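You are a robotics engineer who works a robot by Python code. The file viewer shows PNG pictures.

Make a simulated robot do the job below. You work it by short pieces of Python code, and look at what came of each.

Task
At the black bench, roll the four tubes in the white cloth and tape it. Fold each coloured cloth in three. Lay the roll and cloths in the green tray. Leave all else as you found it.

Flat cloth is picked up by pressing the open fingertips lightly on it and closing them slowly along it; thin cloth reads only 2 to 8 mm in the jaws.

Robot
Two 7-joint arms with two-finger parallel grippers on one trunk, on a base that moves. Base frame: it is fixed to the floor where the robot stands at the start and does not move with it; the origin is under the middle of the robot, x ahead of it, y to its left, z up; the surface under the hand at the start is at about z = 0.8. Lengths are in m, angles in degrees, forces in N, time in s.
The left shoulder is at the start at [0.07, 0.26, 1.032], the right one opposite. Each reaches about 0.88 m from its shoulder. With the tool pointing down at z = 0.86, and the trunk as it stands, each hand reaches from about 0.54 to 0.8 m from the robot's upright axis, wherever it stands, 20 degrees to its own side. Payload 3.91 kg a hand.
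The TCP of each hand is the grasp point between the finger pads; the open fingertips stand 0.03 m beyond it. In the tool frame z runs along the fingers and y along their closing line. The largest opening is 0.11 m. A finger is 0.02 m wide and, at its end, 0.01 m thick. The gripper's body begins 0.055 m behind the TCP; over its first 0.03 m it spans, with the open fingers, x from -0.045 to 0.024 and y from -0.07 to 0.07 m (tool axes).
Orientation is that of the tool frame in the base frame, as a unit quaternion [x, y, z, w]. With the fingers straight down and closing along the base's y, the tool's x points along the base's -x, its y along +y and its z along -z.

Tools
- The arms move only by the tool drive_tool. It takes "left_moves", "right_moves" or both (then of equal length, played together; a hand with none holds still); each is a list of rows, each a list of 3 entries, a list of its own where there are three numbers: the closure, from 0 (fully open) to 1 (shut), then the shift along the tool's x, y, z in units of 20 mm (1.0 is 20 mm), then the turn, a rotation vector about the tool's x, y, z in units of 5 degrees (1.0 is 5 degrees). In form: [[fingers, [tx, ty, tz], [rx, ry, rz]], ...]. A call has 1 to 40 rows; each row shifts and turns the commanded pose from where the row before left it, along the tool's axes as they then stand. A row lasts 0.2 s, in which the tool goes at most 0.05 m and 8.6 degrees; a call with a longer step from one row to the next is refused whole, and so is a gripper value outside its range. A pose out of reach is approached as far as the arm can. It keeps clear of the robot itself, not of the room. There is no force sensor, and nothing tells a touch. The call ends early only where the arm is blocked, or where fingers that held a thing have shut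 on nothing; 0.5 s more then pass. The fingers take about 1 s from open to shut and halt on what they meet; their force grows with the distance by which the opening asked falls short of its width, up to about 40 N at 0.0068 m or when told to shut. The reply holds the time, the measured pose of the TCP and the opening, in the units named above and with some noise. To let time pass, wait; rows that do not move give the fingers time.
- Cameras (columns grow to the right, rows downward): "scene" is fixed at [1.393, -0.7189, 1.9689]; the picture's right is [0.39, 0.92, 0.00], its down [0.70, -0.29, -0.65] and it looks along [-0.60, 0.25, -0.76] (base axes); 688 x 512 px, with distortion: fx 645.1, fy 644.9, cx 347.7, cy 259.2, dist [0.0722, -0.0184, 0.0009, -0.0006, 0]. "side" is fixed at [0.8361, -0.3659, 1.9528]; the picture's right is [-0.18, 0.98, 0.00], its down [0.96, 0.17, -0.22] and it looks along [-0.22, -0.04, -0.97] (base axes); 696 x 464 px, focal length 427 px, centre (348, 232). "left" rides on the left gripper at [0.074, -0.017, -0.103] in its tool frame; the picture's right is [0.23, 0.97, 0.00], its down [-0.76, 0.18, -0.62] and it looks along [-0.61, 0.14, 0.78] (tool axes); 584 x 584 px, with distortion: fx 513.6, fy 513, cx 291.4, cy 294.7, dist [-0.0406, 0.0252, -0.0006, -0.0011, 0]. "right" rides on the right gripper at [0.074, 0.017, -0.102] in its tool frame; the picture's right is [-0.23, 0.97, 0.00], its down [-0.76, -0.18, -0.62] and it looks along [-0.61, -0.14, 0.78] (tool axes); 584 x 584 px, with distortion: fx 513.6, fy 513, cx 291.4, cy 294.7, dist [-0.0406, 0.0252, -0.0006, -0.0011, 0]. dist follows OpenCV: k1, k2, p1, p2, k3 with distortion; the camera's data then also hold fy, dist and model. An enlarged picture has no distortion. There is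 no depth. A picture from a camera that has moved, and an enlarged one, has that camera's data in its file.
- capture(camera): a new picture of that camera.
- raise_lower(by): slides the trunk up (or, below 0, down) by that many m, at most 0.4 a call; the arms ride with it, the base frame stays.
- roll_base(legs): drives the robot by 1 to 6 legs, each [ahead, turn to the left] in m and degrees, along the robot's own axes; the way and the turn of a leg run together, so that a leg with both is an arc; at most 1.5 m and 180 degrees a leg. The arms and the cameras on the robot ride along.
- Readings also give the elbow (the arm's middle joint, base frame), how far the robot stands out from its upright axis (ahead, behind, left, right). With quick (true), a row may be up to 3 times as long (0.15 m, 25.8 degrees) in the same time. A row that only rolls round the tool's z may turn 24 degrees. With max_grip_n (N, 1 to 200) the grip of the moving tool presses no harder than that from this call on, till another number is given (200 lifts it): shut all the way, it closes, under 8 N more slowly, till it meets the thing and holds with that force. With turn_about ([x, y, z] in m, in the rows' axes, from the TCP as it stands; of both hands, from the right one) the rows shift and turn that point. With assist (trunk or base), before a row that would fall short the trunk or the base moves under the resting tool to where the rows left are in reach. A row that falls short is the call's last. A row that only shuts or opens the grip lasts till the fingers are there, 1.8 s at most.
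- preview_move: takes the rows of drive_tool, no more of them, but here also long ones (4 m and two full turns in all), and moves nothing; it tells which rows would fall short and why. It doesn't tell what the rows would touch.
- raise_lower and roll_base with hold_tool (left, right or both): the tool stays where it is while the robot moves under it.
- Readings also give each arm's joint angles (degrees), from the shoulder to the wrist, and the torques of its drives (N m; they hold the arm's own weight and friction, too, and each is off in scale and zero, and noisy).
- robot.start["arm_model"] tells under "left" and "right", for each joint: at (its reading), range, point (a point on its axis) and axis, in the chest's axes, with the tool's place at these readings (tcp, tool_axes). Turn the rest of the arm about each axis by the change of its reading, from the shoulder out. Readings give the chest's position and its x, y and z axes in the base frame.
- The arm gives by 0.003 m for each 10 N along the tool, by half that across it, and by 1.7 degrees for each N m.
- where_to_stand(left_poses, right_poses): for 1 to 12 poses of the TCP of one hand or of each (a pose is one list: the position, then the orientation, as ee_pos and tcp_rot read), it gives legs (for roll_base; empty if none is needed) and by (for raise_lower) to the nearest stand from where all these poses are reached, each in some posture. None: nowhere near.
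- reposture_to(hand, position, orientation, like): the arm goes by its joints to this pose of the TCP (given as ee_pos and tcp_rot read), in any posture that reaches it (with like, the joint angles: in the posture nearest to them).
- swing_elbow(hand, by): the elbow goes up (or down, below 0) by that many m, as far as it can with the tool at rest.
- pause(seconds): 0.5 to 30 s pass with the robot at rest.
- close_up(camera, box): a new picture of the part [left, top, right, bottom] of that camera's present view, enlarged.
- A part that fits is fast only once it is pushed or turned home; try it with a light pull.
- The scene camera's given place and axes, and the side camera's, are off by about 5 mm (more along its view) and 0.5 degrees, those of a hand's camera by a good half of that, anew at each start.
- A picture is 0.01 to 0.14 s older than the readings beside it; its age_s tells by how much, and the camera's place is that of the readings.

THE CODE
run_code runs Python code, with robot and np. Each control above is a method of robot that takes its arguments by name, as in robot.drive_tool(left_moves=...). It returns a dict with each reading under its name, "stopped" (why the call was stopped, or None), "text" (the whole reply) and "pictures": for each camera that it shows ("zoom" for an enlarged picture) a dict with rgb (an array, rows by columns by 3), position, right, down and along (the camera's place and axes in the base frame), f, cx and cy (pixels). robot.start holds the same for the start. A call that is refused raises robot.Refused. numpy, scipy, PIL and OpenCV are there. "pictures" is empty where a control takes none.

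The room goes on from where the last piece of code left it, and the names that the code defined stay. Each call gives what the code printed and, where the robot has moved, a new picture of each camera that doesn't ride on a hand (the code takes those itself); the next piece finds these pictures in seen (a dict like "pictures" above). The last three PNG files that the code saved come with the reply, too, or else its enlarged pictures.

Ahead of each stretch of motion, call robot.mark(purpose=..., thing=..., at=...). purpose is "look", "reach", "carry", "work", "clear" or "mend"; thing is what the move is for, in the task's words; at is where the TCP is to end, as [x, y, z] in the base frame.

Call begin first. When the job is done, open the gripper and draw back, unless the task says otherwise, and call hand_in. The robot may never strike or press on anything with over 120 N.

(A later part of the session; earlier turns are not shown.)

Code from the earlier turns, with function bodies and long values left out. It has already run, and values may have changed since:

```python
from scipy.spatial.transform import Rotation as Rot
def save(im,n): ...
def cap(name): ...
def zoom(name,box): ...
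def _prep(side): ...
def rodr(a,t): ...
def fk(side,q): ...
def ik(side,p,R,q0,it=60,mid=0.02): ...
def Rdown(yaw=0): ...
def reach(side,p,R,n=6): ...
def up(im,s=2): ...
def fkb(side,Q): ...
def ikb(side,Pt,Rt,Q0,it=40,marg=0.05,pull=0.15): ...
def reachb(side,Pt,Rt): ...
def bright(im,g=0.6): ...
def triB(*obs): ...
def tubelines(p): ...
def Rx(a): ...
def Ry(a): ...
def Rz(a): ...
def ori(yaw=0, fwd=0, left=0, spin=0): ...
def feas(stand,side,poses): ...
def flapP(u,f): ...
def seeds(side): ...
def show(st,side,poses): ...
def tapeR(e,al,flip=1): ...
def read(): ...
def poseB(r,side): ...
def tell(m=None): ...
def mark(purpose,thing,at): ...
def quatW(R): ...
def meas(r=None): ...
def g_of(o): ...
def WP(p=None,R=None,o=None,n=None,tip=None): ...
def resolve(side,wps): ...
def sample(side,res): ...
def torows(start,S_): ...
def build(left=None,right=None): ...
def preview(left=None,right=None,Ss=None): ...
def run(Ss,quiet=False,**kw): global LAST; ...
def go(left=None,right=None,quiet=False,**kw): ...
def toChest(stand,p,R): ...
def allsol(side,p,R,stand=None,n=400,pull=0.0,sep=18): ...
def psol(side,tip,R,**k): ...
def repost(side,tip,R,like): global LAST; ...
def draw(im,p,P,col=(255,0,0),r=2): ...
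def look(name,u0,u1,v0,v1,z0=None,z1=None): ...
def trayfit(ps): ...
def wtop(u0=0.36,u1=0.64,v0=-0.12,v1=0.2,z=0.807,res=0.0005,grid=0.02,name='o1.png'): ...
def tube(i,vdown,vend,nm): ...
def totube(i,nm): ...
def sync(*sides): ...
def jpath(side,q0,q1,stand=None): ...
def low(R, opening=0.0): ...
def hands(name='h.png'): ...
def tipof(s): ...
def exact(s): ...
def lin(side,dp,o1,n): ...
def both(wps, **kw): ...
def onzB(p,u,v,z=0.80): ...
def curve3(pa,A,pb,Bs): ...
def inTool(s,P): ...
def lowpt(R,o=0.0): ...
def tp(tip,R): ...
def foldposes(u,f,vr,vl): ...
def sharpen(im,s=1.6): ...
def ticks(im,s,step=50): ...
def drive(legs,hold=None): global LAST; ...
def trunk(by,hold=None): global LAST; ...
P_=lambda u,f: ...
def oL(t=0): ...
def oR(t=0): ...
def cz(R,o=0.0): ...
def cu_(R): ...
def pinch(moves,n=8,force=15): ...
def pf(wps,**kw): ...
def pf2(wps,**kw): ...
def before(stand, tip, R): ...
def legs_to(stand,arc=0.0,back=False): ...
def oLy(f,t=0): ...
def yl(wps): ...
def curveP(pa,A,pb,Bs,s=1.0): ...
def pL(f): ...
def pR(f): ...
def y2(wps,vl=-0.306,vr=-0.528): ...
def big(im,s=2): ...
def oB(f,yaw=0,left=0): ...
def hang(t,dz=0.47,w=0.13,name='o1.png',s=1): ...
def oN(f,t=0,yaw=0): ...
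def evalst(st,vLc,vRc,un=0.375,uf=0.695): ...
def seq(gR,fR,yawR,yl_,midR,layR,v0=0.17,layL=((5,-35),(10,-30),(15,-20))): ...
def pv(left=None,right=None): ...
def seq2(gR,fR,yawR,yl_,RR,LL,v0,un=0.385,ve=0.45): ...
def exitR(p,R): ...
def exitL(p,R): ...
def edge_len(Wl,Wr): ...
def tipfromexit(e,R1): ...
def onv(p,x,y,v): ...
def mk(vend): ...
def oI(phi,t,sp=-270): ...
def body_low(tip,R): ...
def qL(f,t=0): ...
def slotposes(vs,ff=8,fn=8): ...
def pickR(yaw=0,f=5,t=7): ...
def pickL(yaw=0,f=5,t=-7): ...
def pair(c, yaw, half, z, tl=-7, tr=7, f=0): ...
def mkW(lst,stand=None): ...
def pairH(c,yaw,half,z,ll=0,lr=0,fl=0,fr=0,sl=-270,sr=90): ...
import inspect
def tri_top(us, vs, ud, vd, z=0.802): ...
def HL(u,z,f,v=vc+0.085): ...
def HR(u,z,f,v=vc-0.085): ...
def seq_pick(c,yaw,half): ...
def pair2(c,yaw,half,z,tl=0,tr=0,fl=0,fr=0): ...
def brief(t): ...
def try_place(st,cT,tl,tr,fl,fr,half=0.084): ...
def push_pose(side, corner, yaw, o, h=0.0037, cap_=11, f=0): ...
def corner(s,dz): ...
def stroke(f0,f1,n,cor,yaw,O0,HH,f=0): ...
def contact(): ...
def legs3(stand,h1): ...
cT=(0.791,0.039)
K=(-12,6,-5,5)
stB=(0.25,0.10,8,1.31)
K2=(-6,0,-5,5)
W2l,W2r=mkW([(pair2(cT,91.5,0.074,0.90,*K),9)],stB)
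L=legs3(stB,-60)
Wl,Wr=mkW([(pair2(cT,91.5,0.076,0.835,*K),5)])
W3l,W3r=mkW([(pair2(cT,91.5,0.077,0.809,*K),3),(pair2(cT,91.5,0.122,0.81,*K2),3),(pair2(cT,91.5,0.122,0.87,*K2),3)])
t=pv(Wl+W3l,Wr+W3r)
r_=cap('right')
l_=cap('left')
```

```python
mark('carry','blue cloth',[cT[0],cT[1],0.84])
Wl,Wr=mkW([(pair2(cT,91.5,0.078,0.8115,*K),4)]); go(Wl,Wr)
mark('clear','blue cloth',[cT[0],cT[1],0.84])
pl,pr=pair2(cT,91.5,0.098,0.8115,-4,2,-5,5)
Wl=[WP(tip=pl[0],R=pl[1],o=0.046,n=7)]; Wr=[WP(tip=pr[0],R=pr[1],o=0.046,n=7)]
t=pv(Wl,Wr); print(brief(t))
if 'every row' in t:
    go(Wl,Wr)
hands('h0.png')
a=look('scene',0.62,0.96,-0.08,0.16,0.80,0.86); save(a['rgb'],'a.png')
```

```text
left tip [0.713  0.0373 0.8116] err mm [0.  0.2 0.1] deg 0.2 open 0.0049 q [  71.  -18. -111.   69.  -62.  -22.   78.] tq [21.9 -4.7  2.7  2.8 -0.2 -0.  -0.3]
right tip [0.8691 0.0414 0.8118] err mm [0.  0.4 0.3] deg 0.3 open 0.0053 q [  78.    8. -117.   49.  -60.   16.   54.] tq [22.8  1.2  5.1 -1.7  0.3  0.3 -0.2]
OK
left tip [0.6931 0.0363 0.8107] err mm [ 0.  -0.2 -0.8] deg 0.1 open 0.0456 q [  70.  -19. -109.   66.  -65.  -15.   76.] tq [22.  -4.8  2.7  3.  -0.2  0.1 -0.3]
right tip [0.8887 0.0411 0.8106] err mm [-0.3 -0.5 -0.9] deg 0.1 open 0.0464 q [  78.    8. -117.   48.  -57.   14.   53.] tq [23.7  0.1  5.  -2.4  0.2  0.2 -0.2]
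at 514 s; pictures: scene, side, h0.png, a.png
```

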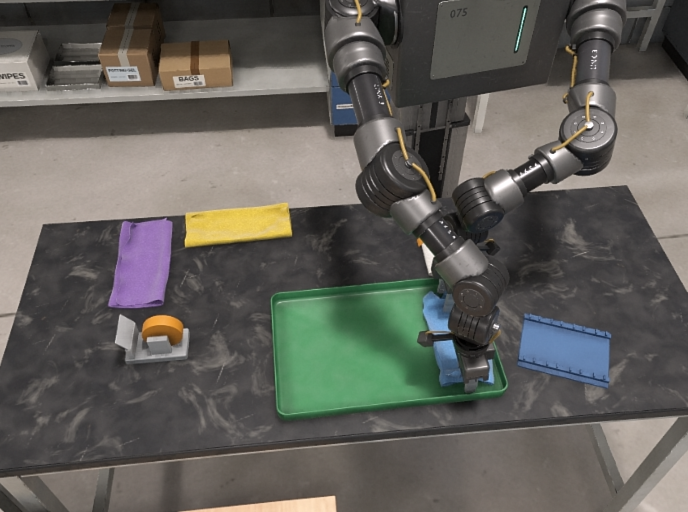

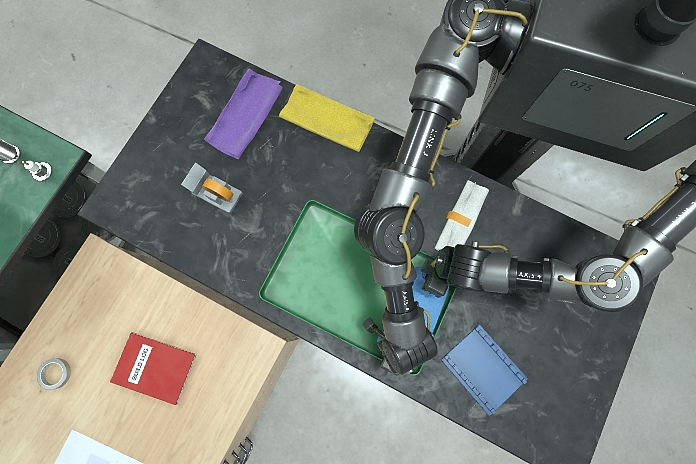

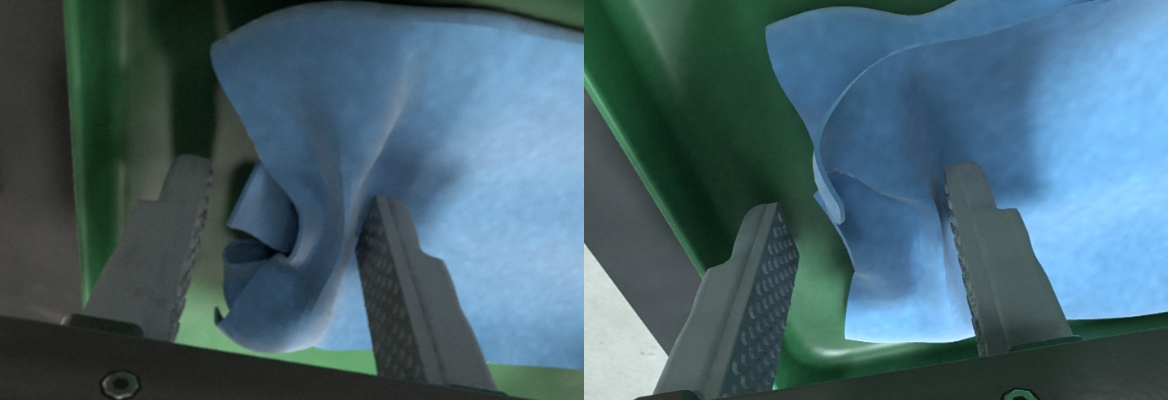

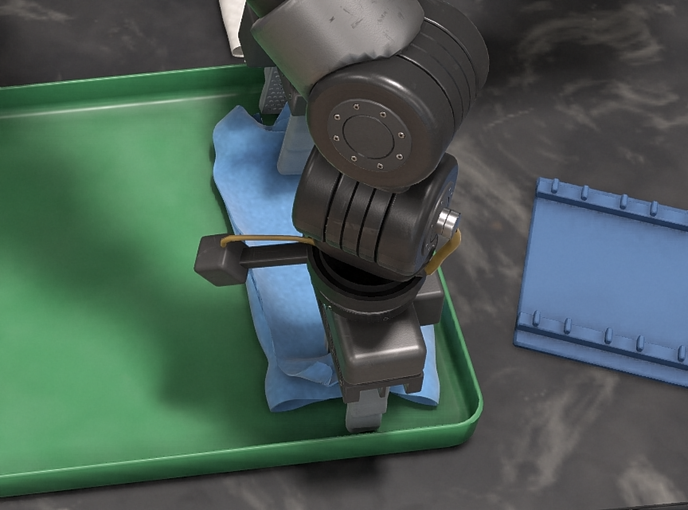

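```python
zl=zoom('left',[120,0,480,360]); zr=zoom('right',[120,0,480,360]); save(np.hstack([zl['rgb'],zr['rgb']]),'h0.png')
a=look('scene',0.65,0.75,-0.04,0.08,0.80,0.85); a2=look('scene',0.85,0.94,-0.03,0.12,0.80,0.85); save(np.hstack([a['rgb'],a2['rgb']]),'a.png')
b=look('side',0.65,0.76,-0.04,0.12,0.80,0.85); save(b['rgb'],'b.png')
print(zl['rgb'].shape)
```

```text
(584, 584, 3)
at 514 s; pictures: h0.png, a.png, b.png
```

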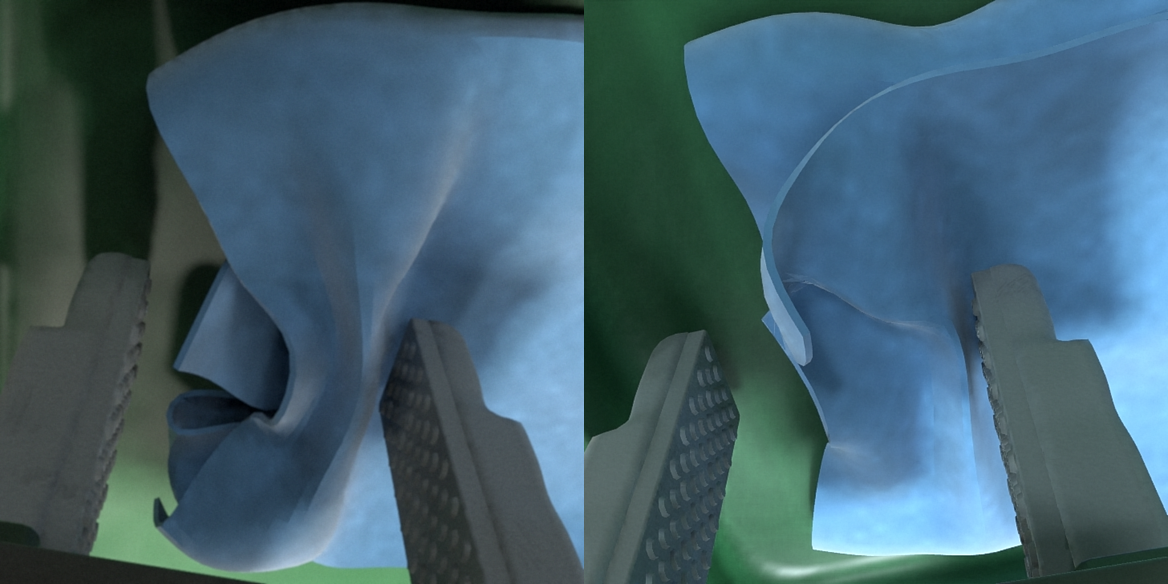

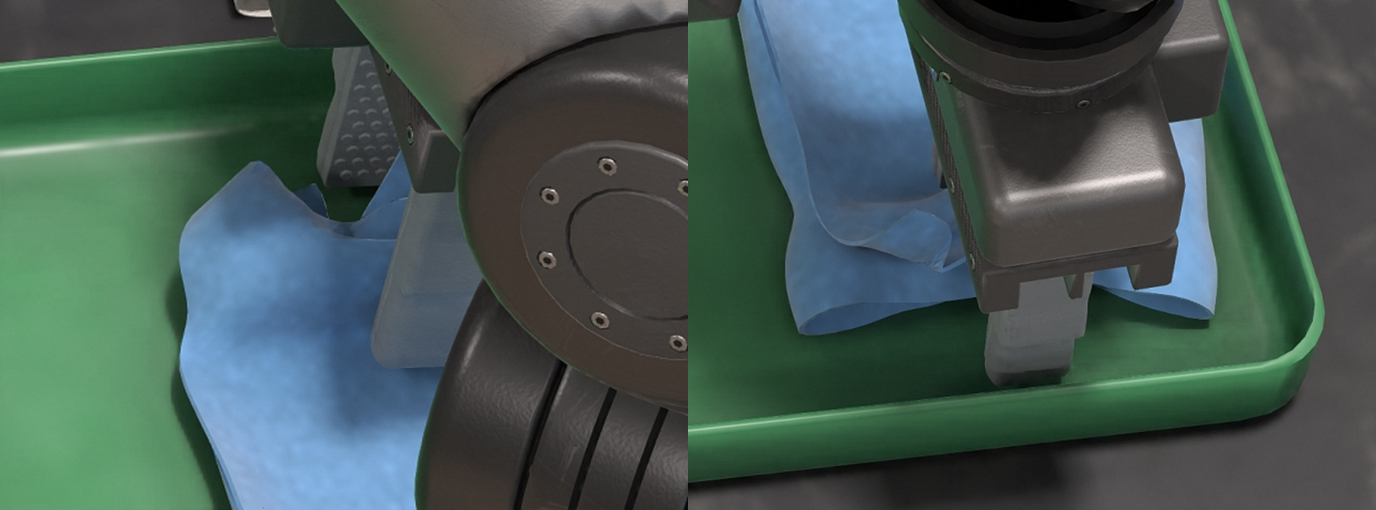

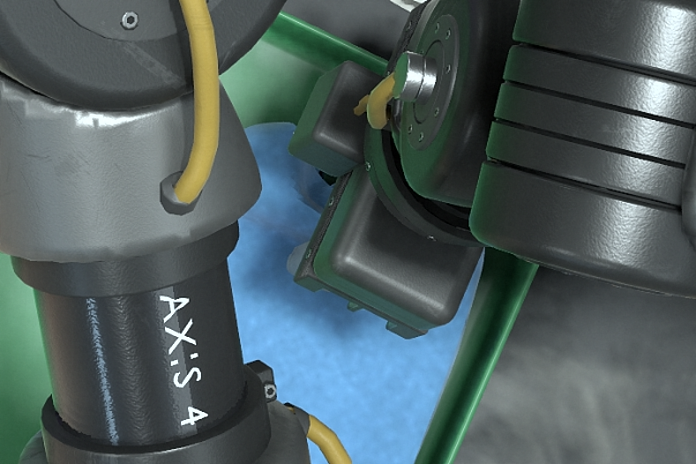

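```python
def TL(u,v,z,t=-2,f=-3,yaw=91.5): return dict(tip=[u,v,z],R=ori(yaw,f,t,-180))
def TR(u,v,z,t=2,f=4,yaw=91.5): return dict(tip=[u,v,z],R=ori(yaw,f,t,0))
Wl=[WP(**TL(0.695,0.036,0.809),n=3),WP(**TL(0.695,0.036,0.8052),n=3),WP(n=3),WP(n=7)]
Wr=[WP(**TR(0.884,0.040,0.845),o=0.04,n=3),WP(**TR(0.856,0.036,0.842,4),o=0.0,n=4),WP(**TR(0.852,0.036,0.8105,4),n=3),WP(**TR(0.910,0.036,0.8095,0),n=8)]
t=pv(Wl,Wr); print(brief(t))
if 'every row' in t:
    mark('work','blue cloth',[0.91,0.036,0.84])
    go(Wl,Wr,max_grip_n=10)
    hands('h0.png')
    a=look('scene',0.62,0.96,-0.08,0.16,0.80,0.86); save(a['rgb'],'a.png')
```

```text
OK
left tip [0.699  0.0376 0.8081] err mm [3.3 1.7 2.9] deg 1.2 open 0.0467 q [  70.  -21. -110.   60.  -66.  -12.   74.] tq [14.7 -7.6  1.7  5.5 -1.   2.3 -0.3]
right tip [0.9038 0.0363 0.8082] err mm [-5.6  0.4 -1.3] deg 1.1 open 0.0019 q [  77.    5. -120.   39.  -57.   17.   50.] tq [29.1  2.7  3.7 -6.2  2.6 -1.7  0. ]
at 518 s; pictures: scene, side, h0.png, a.png
```

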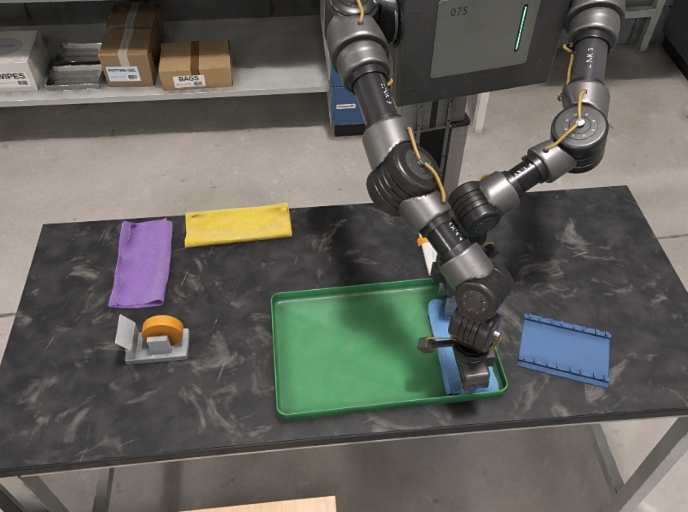

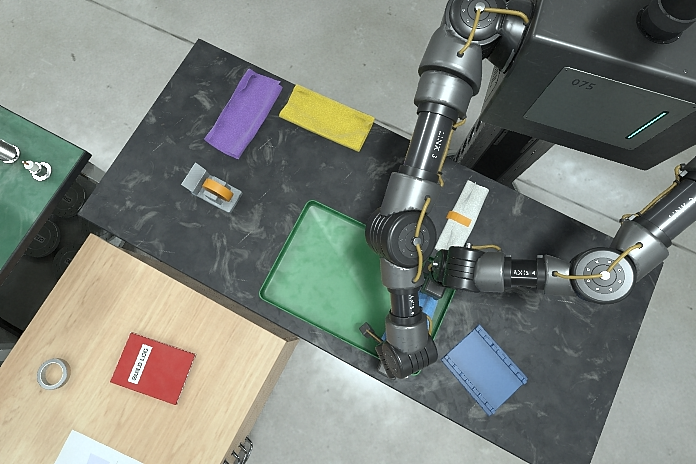

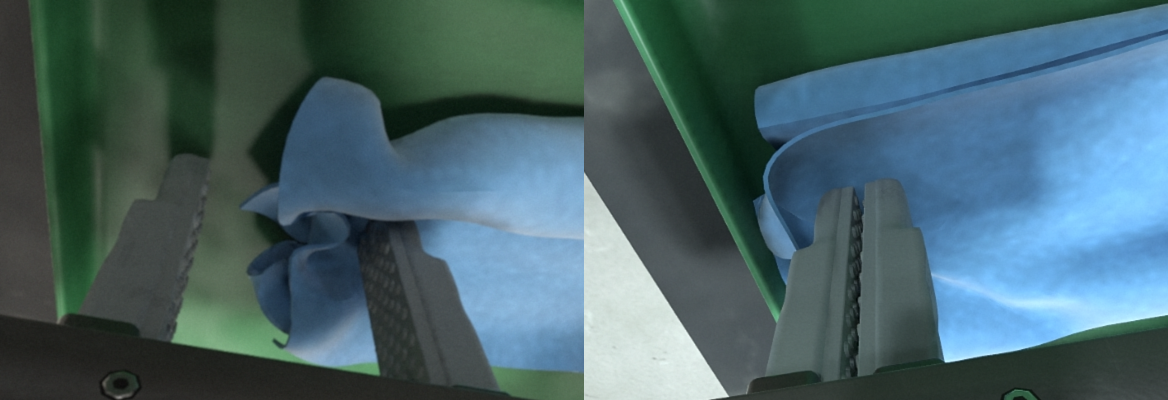

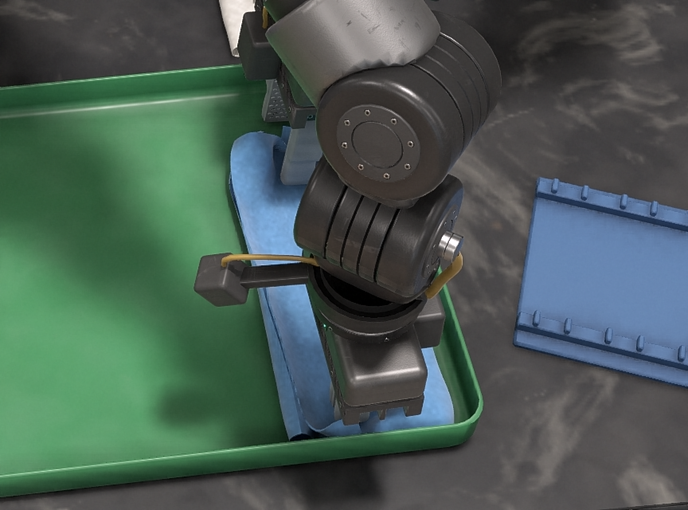

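```python
mark('mend','blue cloth',[0.89,0.036,0.88])
Wr=[WP(**TR(0.897,0.036,0.8105,0),n=3),WP(**TR(0.893,0.036,0.82,0),n=2),WP(**TR(0.893,0.034,0.86,0),n=3)]
Wl=[WP(n=3),WP(**TL(0.696,0.036,0.815),n=2),WP(**TL(0.700,0.036,0.86),n=3)]
go(Wl,Wr)
hands('h0.png')
a=look('scene',0.62,0.96,-0.08,0.16,0.80,0.86); save(a['rgb'],'a.png')
b=look('side',0.62,0.96,-0.08,0.16,0.80,0.86); save(b['rgb'],'b.png')
```

```text
left tip [0.7005 0.0367 0.8601] err mm [0.5 0.8 0.1] deg 0.1 open 0.0456 q [  76.  -20. -106.   66.  -71.   -9.   79.] tq [22.6 -4.6  2.9  1.8 -0.2  0.2 -0.3]
right tip [0.893  0.0342 0.8595] err mm [ 0.   0.2 -0.5] deg 0.2 open 0.0015 q [  83.   12. -115.   58.  -60.   10.   58.] tq [24.9  0.9  6.  -2.1  0.1  0.3 -0. ]
at 521 s; pictures: scene, side, h0.png, a.png, b.png
```

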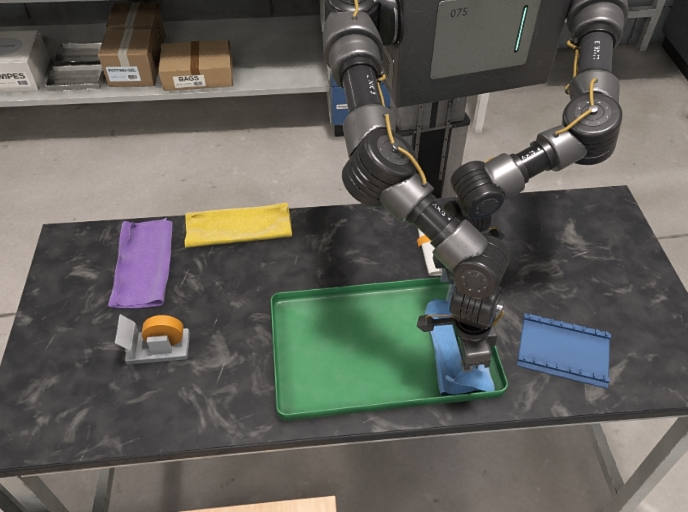

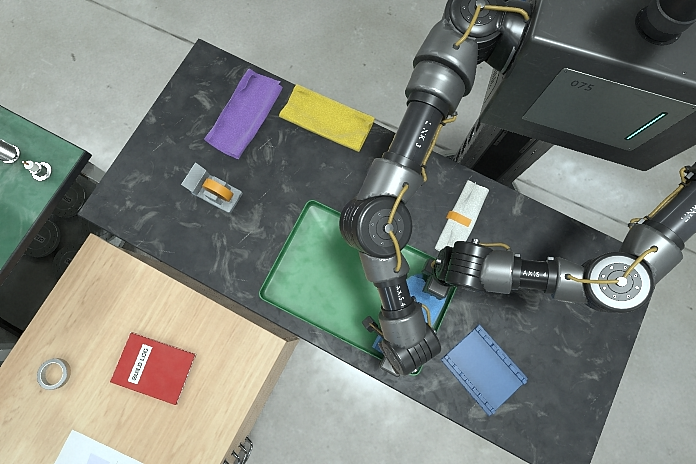

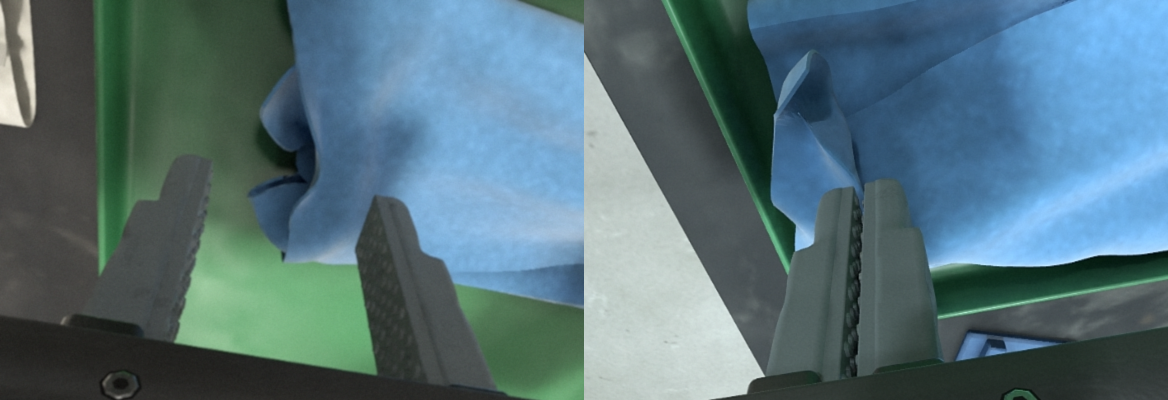

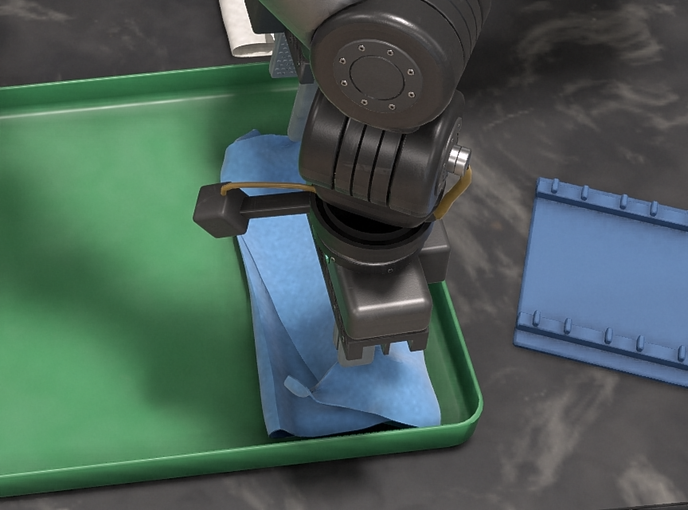

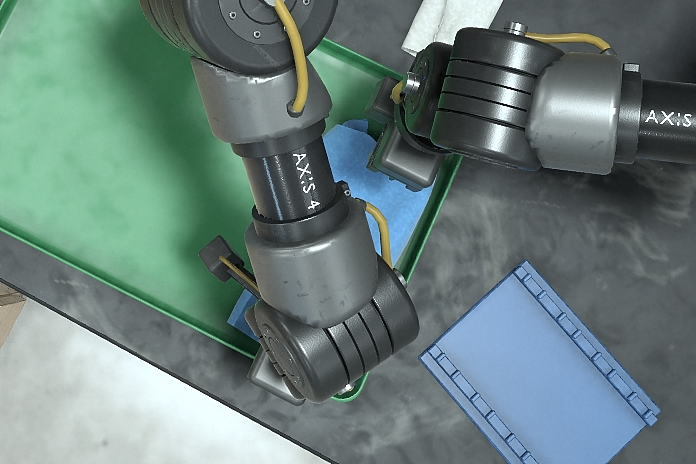

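```python
zl=zoom('left',[100,0,480,380]); zr=zoom('right',[100,0,480,380]); save(np.hstack([zl['rgb'],zr['rgb']]),'h0.png')
a=look('scene',0.66,0.80,-0.04,0.06,0.80,0.85); a2=look('scene',0.84,0.95,-0.03,0.12,0.80,0.87); save(np.hstack([a['rgb'],a2['rgb']]),'a.png')
r_=cap('right'); l_=cap('left'); save(np.hstack([l_['rgb'],r_['rgb']]),'b.png')
```

```text
at 521 s; pictures: h0.png, a.png, b.png
```

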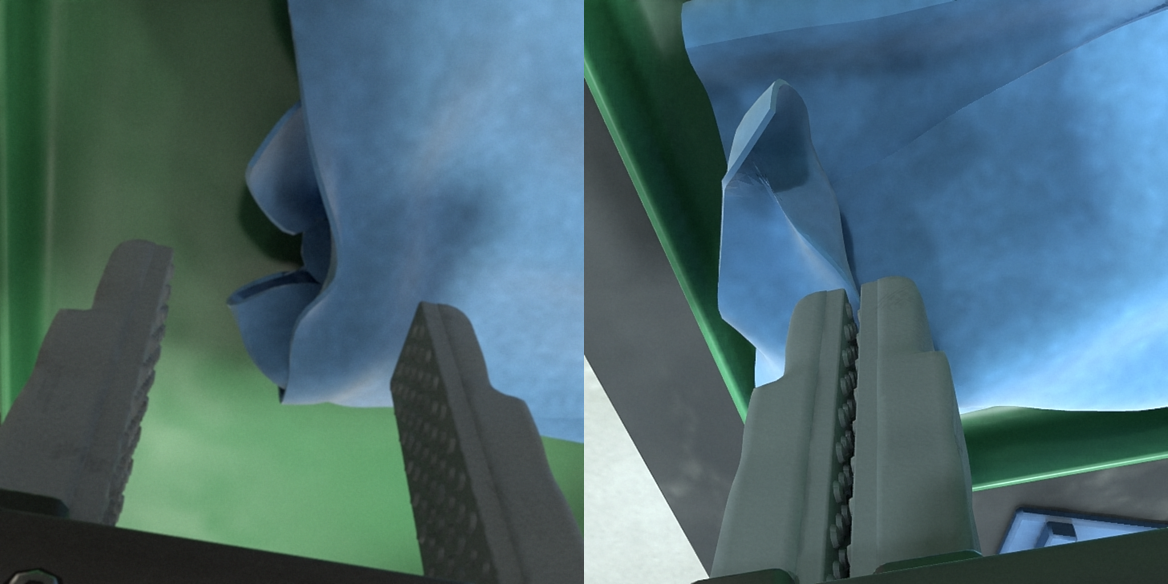

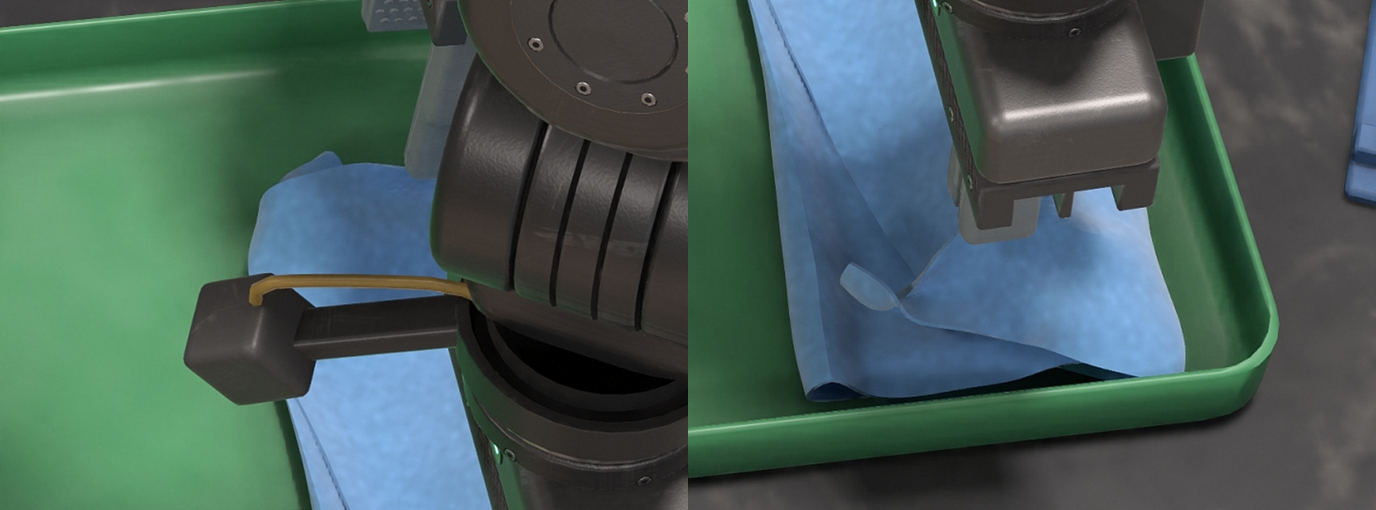

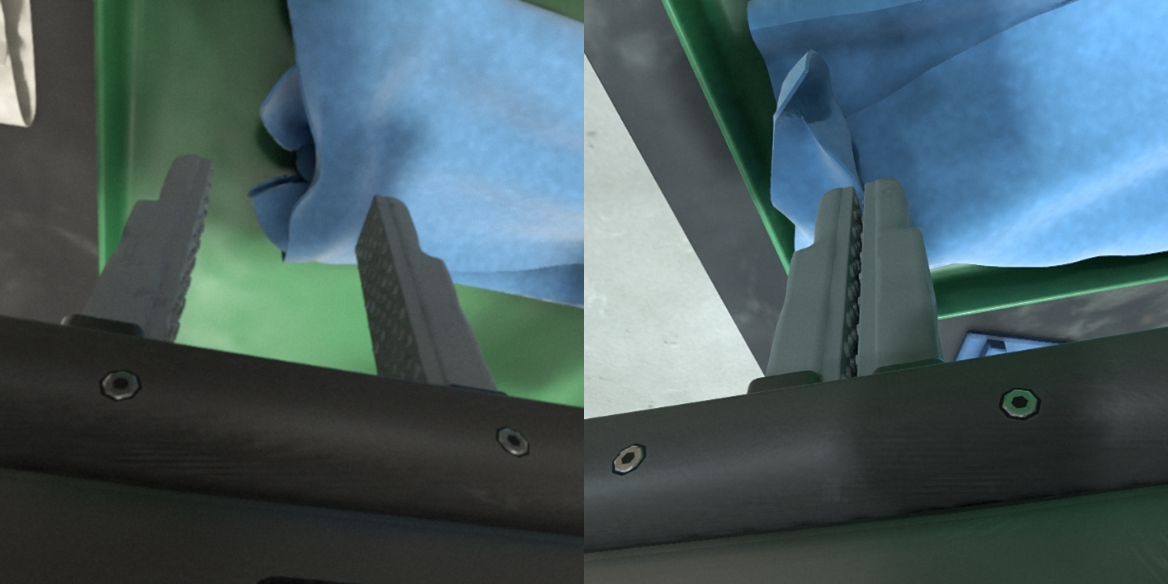

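```python
mark('mend','blue cloth',[0.885,0.028,0.845])
Wr=[WP(**TR(0.888,0.026,0.835,0),n=2),WP(**TR(0.884,0.024,0.816,0),n=3),WP(**TR(0.897,0.024,0.815,0),o=0.03,n=3),WP(**TR(0.897,0.024,0.87,0),n=4)]
go(None,Wr)
hands('h0.png')
a=look('scene',0.62,0.96,-0.08,0.16,0.80,0.86); save(a['rgb'],'a.png')
b=look('side',0.62,0.96,-0.08,0.16,0.80,0.86); save(b['rgb'],'b.png')
```

```text
right tip [0.8972 0.024  0.8689] err mm [ 0.4  0.  -1.1] deg 0.3 open 0.0296 q [  84.   14. -114.   59.  -62.   10.   56.] tq [24.4  0.3  6.2 -1.9  0.   0.2  0. ]
at 523 s; pictures: scene, side, h0.png, a.png, b.png
```

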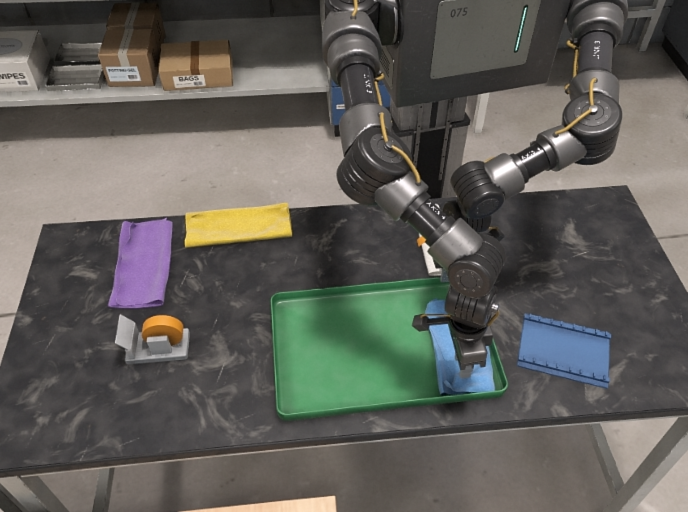

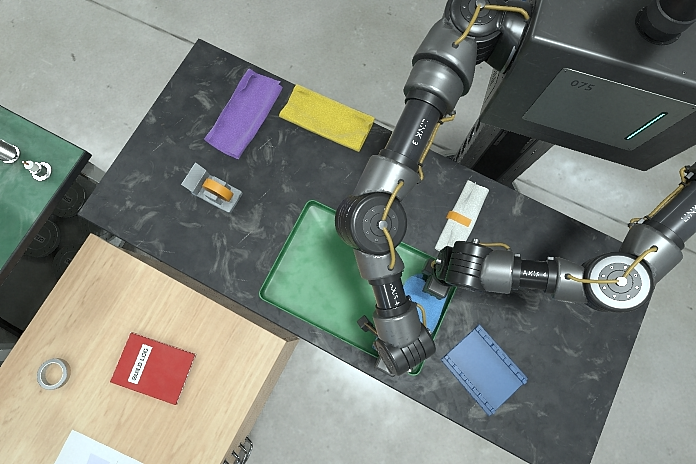

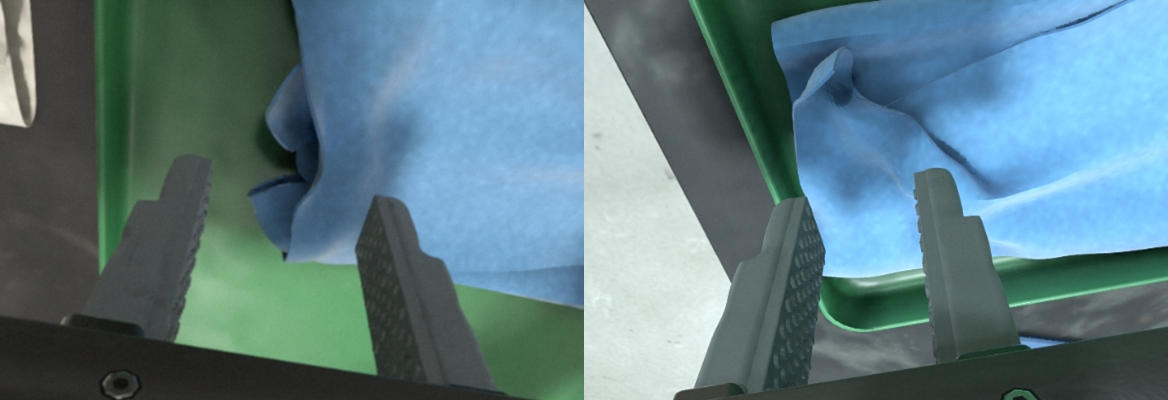

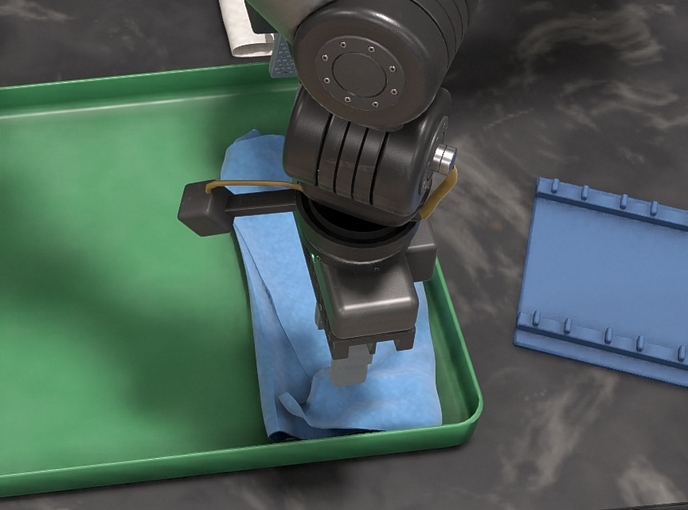

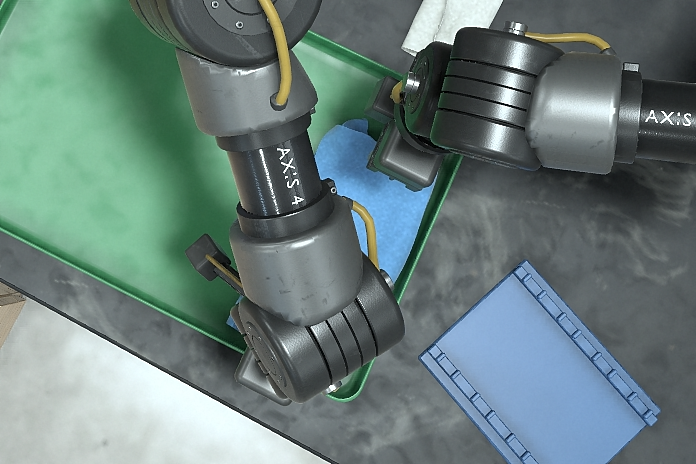

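```python
Wr=[WP(**TR(0.87,-0.06,0.90,-4,6),n=4),WP(**TR(0.83,-0.16,0.91,-8,8),n=4)]
t=pv(None,Wr); print(brief(t))
if 'every row' in t:
    mark('clear','blue cloth',[0.83,-0.16,0.94])
    go(None,Wr)
    a,b=wtop(0.63,0.96,-0.07,0.15,z=0.812,res=0.0005,name='o1.png')
    save(np.hstack([a['rgb'][:464],b['rgb']]),'a.png')
    a2=look('scene',0.66,0.78,-0.03,0.11,0.80,0.85); a3=look('scene',0.83,0.95,-0.03,0.11,0.80,0.85); save(np.hstack([a2['rgb'],a3['rgb']]),'b.png')
```

```text
OK
right tip [ 0.8297 -0.1597  0.9091] err mm [-0.4  0.3 -0.9] deg 0.2 open 0.0296 q [  90.   51. -114.  100.  -55.   -6.   55.] tq [17.4  1.5  8.7 -0.4  0.5  0.1 -0.1]
at 525 s; pictures: scene, side, o1.png, a.png, b.png
```

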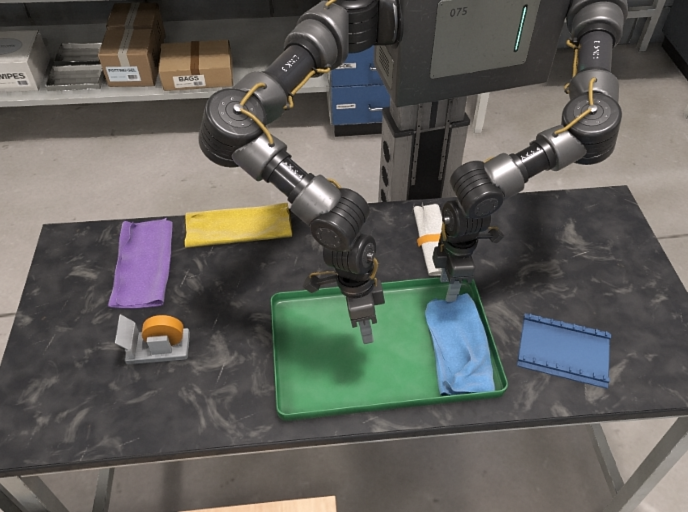

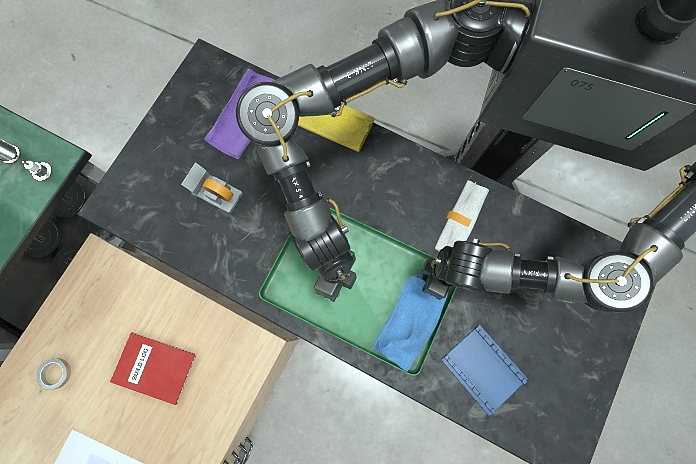

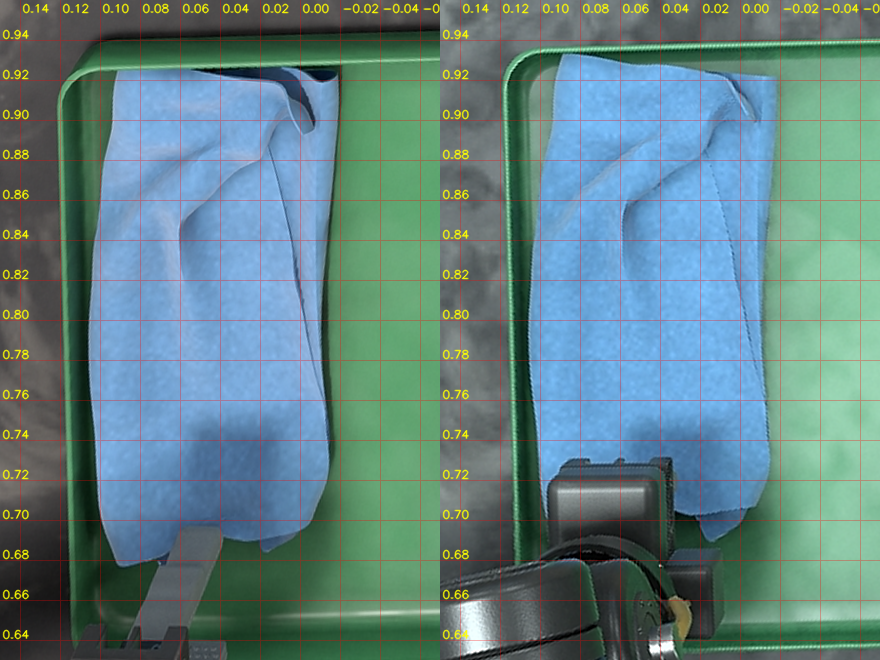

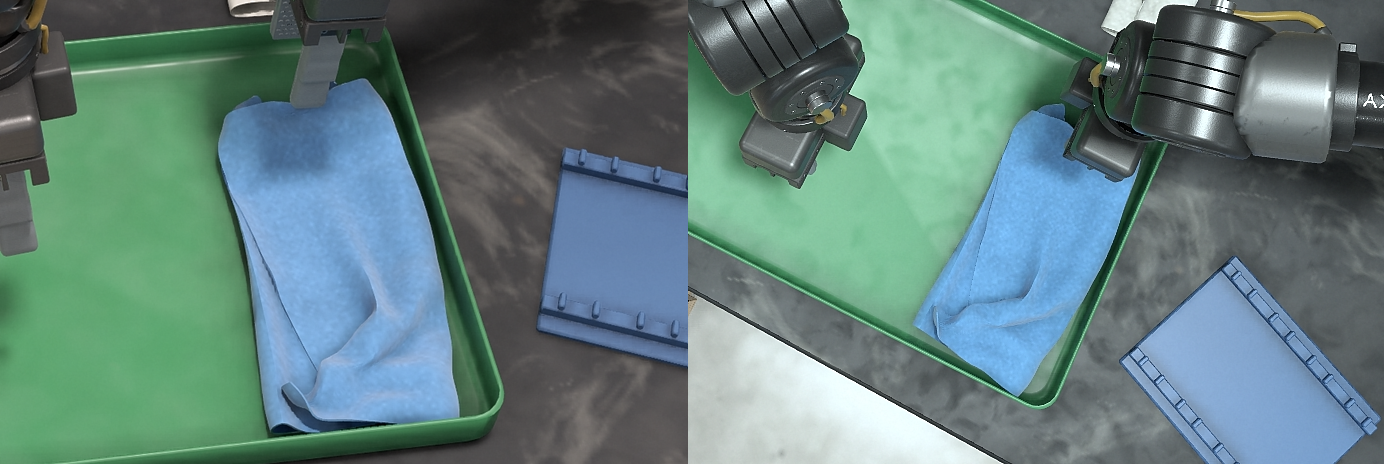

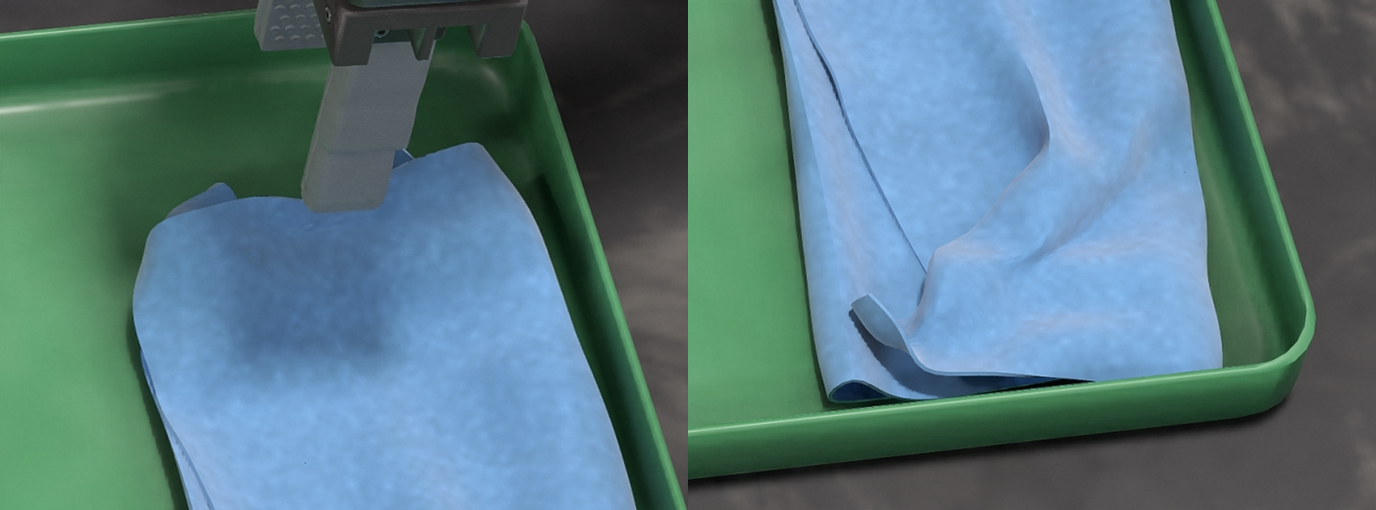

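```python
def TL2(u,v,z,f=20,t=0,yaw=1.5): return dict(tip=[u,v,z],R=ori(yaw,f,t,-180))
Wl=[WP(tip=[0.695,0.045,0.875],R=ori(45,10,0,-180),o=0.045,n=6),WP(**TL2(0.70,0.047,0.875),n=6),WP(n=3),WP(n=7),WP(**TL2(0.735,0.047,0.86),n=3)]
Wr=[WP(**TR(0.845,-0.04,0.89,-2,6),o=0.014,n=6),WP(**TR(0.842,0.072,0.85,0,4),n=6),WP(**TR(0.842,0.072,0.8135,0,2),n=3),WP(**TR(0.897,0.012,0.8135,0,2),n=7),WP(**TR(0.897,0.012,0.8085,0,2),n=3)]
W2l=[WP(**TL2(0.752,0.047,0.82),n=3),WP(**TL2(0.675,0.045,0.818),n=8)]; W2r=[WP(n=3),WP(n=8)]
t=pv(Wl+W2l,Wr+W2r); print(brief(t))
if 'every row' in t:
    mark('work','blue cloth',[0.897,0.012,0.84])
    go(Wl,Wr)
    hands('h0.png')
    a=look('scene',0.62,0.96,-0.08,0.16,0.80,0.86); save(a['rgb'],'a.png')
```

```text
l 6, 8 : joint 2, 5 at its end (1 is at the shoul
at 525 s; pictures: scene, side
```

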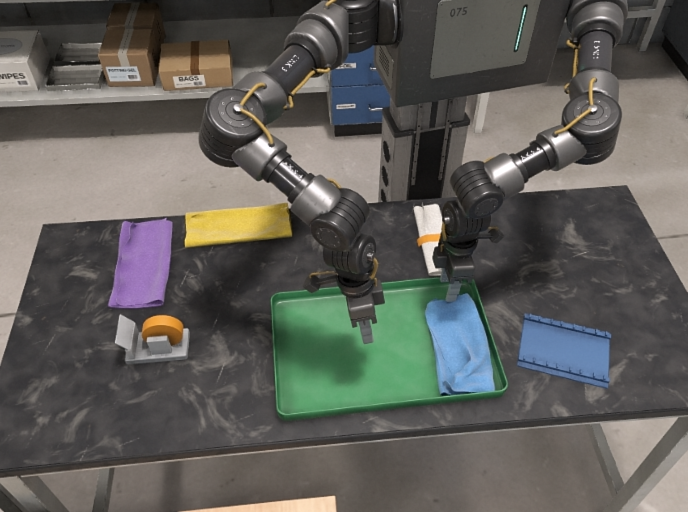

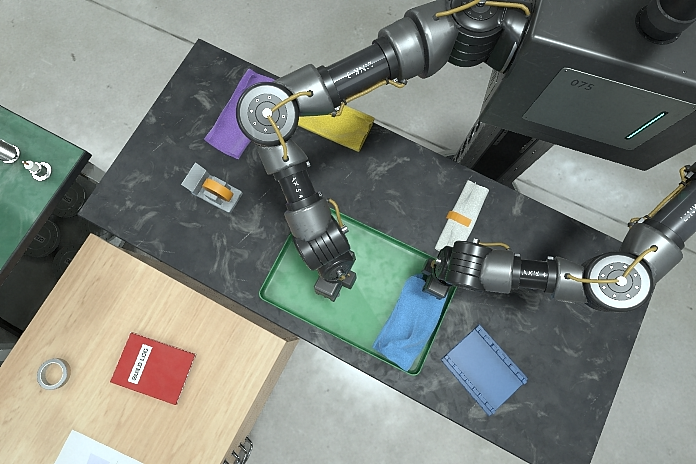

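```python
def plan(f,t_,zh=0.865,uh=0.70):
    Wl=[WP(tip=[uh,0.045,zh],R=Rot.from_matrix([ori(91.5,-3,-2,-180),ori(1.5,f,t_,-180)]).mean().as_matrix(),o=0.045,n=6),WP(**TL2(uh,0.047,zh,f,t_),n=6),WP(n=3),WP(n=7),WP(**TL2(0.73,0.047,0.86,f,t_),n=3)]
    W2l=[WP(**TL2(0.748,0.047,0.82,f,t_),n=3),WP(**TL2(0.677,0.045,0.818,f,t_),n=8),WP(**TL2(0.68,0.045,0.86,f,t_),n=3)]
    return Wl,W2l
W2r=[WP(n=3),WP(n=8),WP(n=3)]
for f in (0,8,14,20):
    for t_ in (0,-6,-12):
        Wl,W2l=plan(f,t_); print(f,t_,brief(pv(Wl+W2l,Wr+W2r)))
```

```text
0 0 l 28, 29, 30, 31, 32, 33: the arm would meet the robot's body
0 -6 OK
0 -12 OK
8 0 OK
8 -6 OK
8 -12 OK
14 0 OK
14 -6 OK
14 -12 OK
20 0 OK
20 -6 OK
20 -12 OK
at 525 s; pictures: scene, side
```

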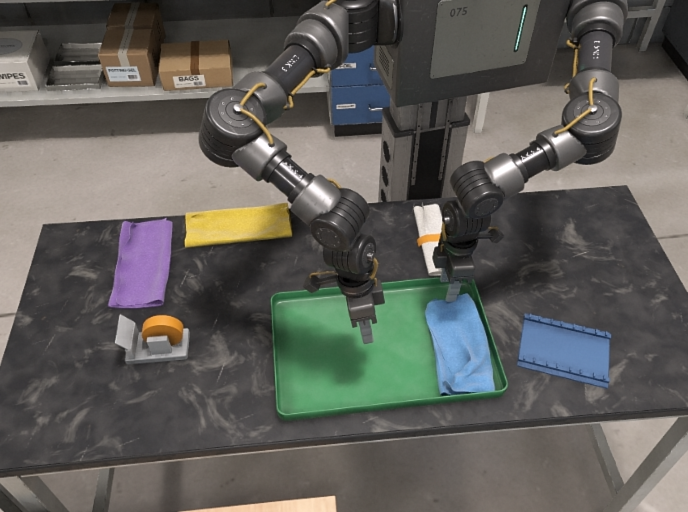

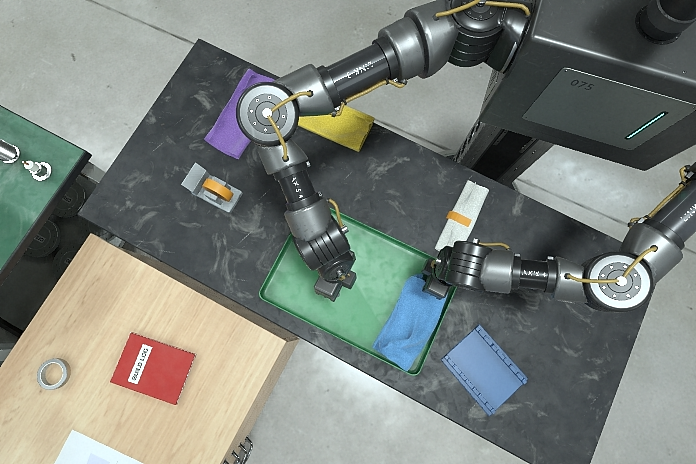

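```python
Wl,W2l=plan(18,0); t=pv(Wl+W2l,Wr+W2r); print(brief(t))
if 'every row' in t:
    mark('work','blue cloth',[0.897,0.012,0.84])
    go(Wl,Wr)
    hands('h0.png')
    a=look('scene',0.62,0.96,-0.08,0.16,0.80,0.86); save(a['rgb'],'a.png')
```

```text
OK
left tip [0.7299 0.0474 0.8595] err mm [-0.2  0.4 -0.5] deg 0.1 open 0.0456 q [  79.  -22. -114.   73.  -68.  -23.   -2.] tq [22.2 -4.   2.7  2.2 -0.2 -0.3 -0.2]
right tip [0.8972 0.0123 0.8081] err mm [ 0.2  0.2 -0.4] deg 0.3 open 0.0137 q [  78.   10. -118.   49.  -57.   11.   53.] tq [23.6  1.7  4.7 -2.5  0.1  0.1 -0.1]
at 532 s; pictures: scene, side, h0.png, a.png
```

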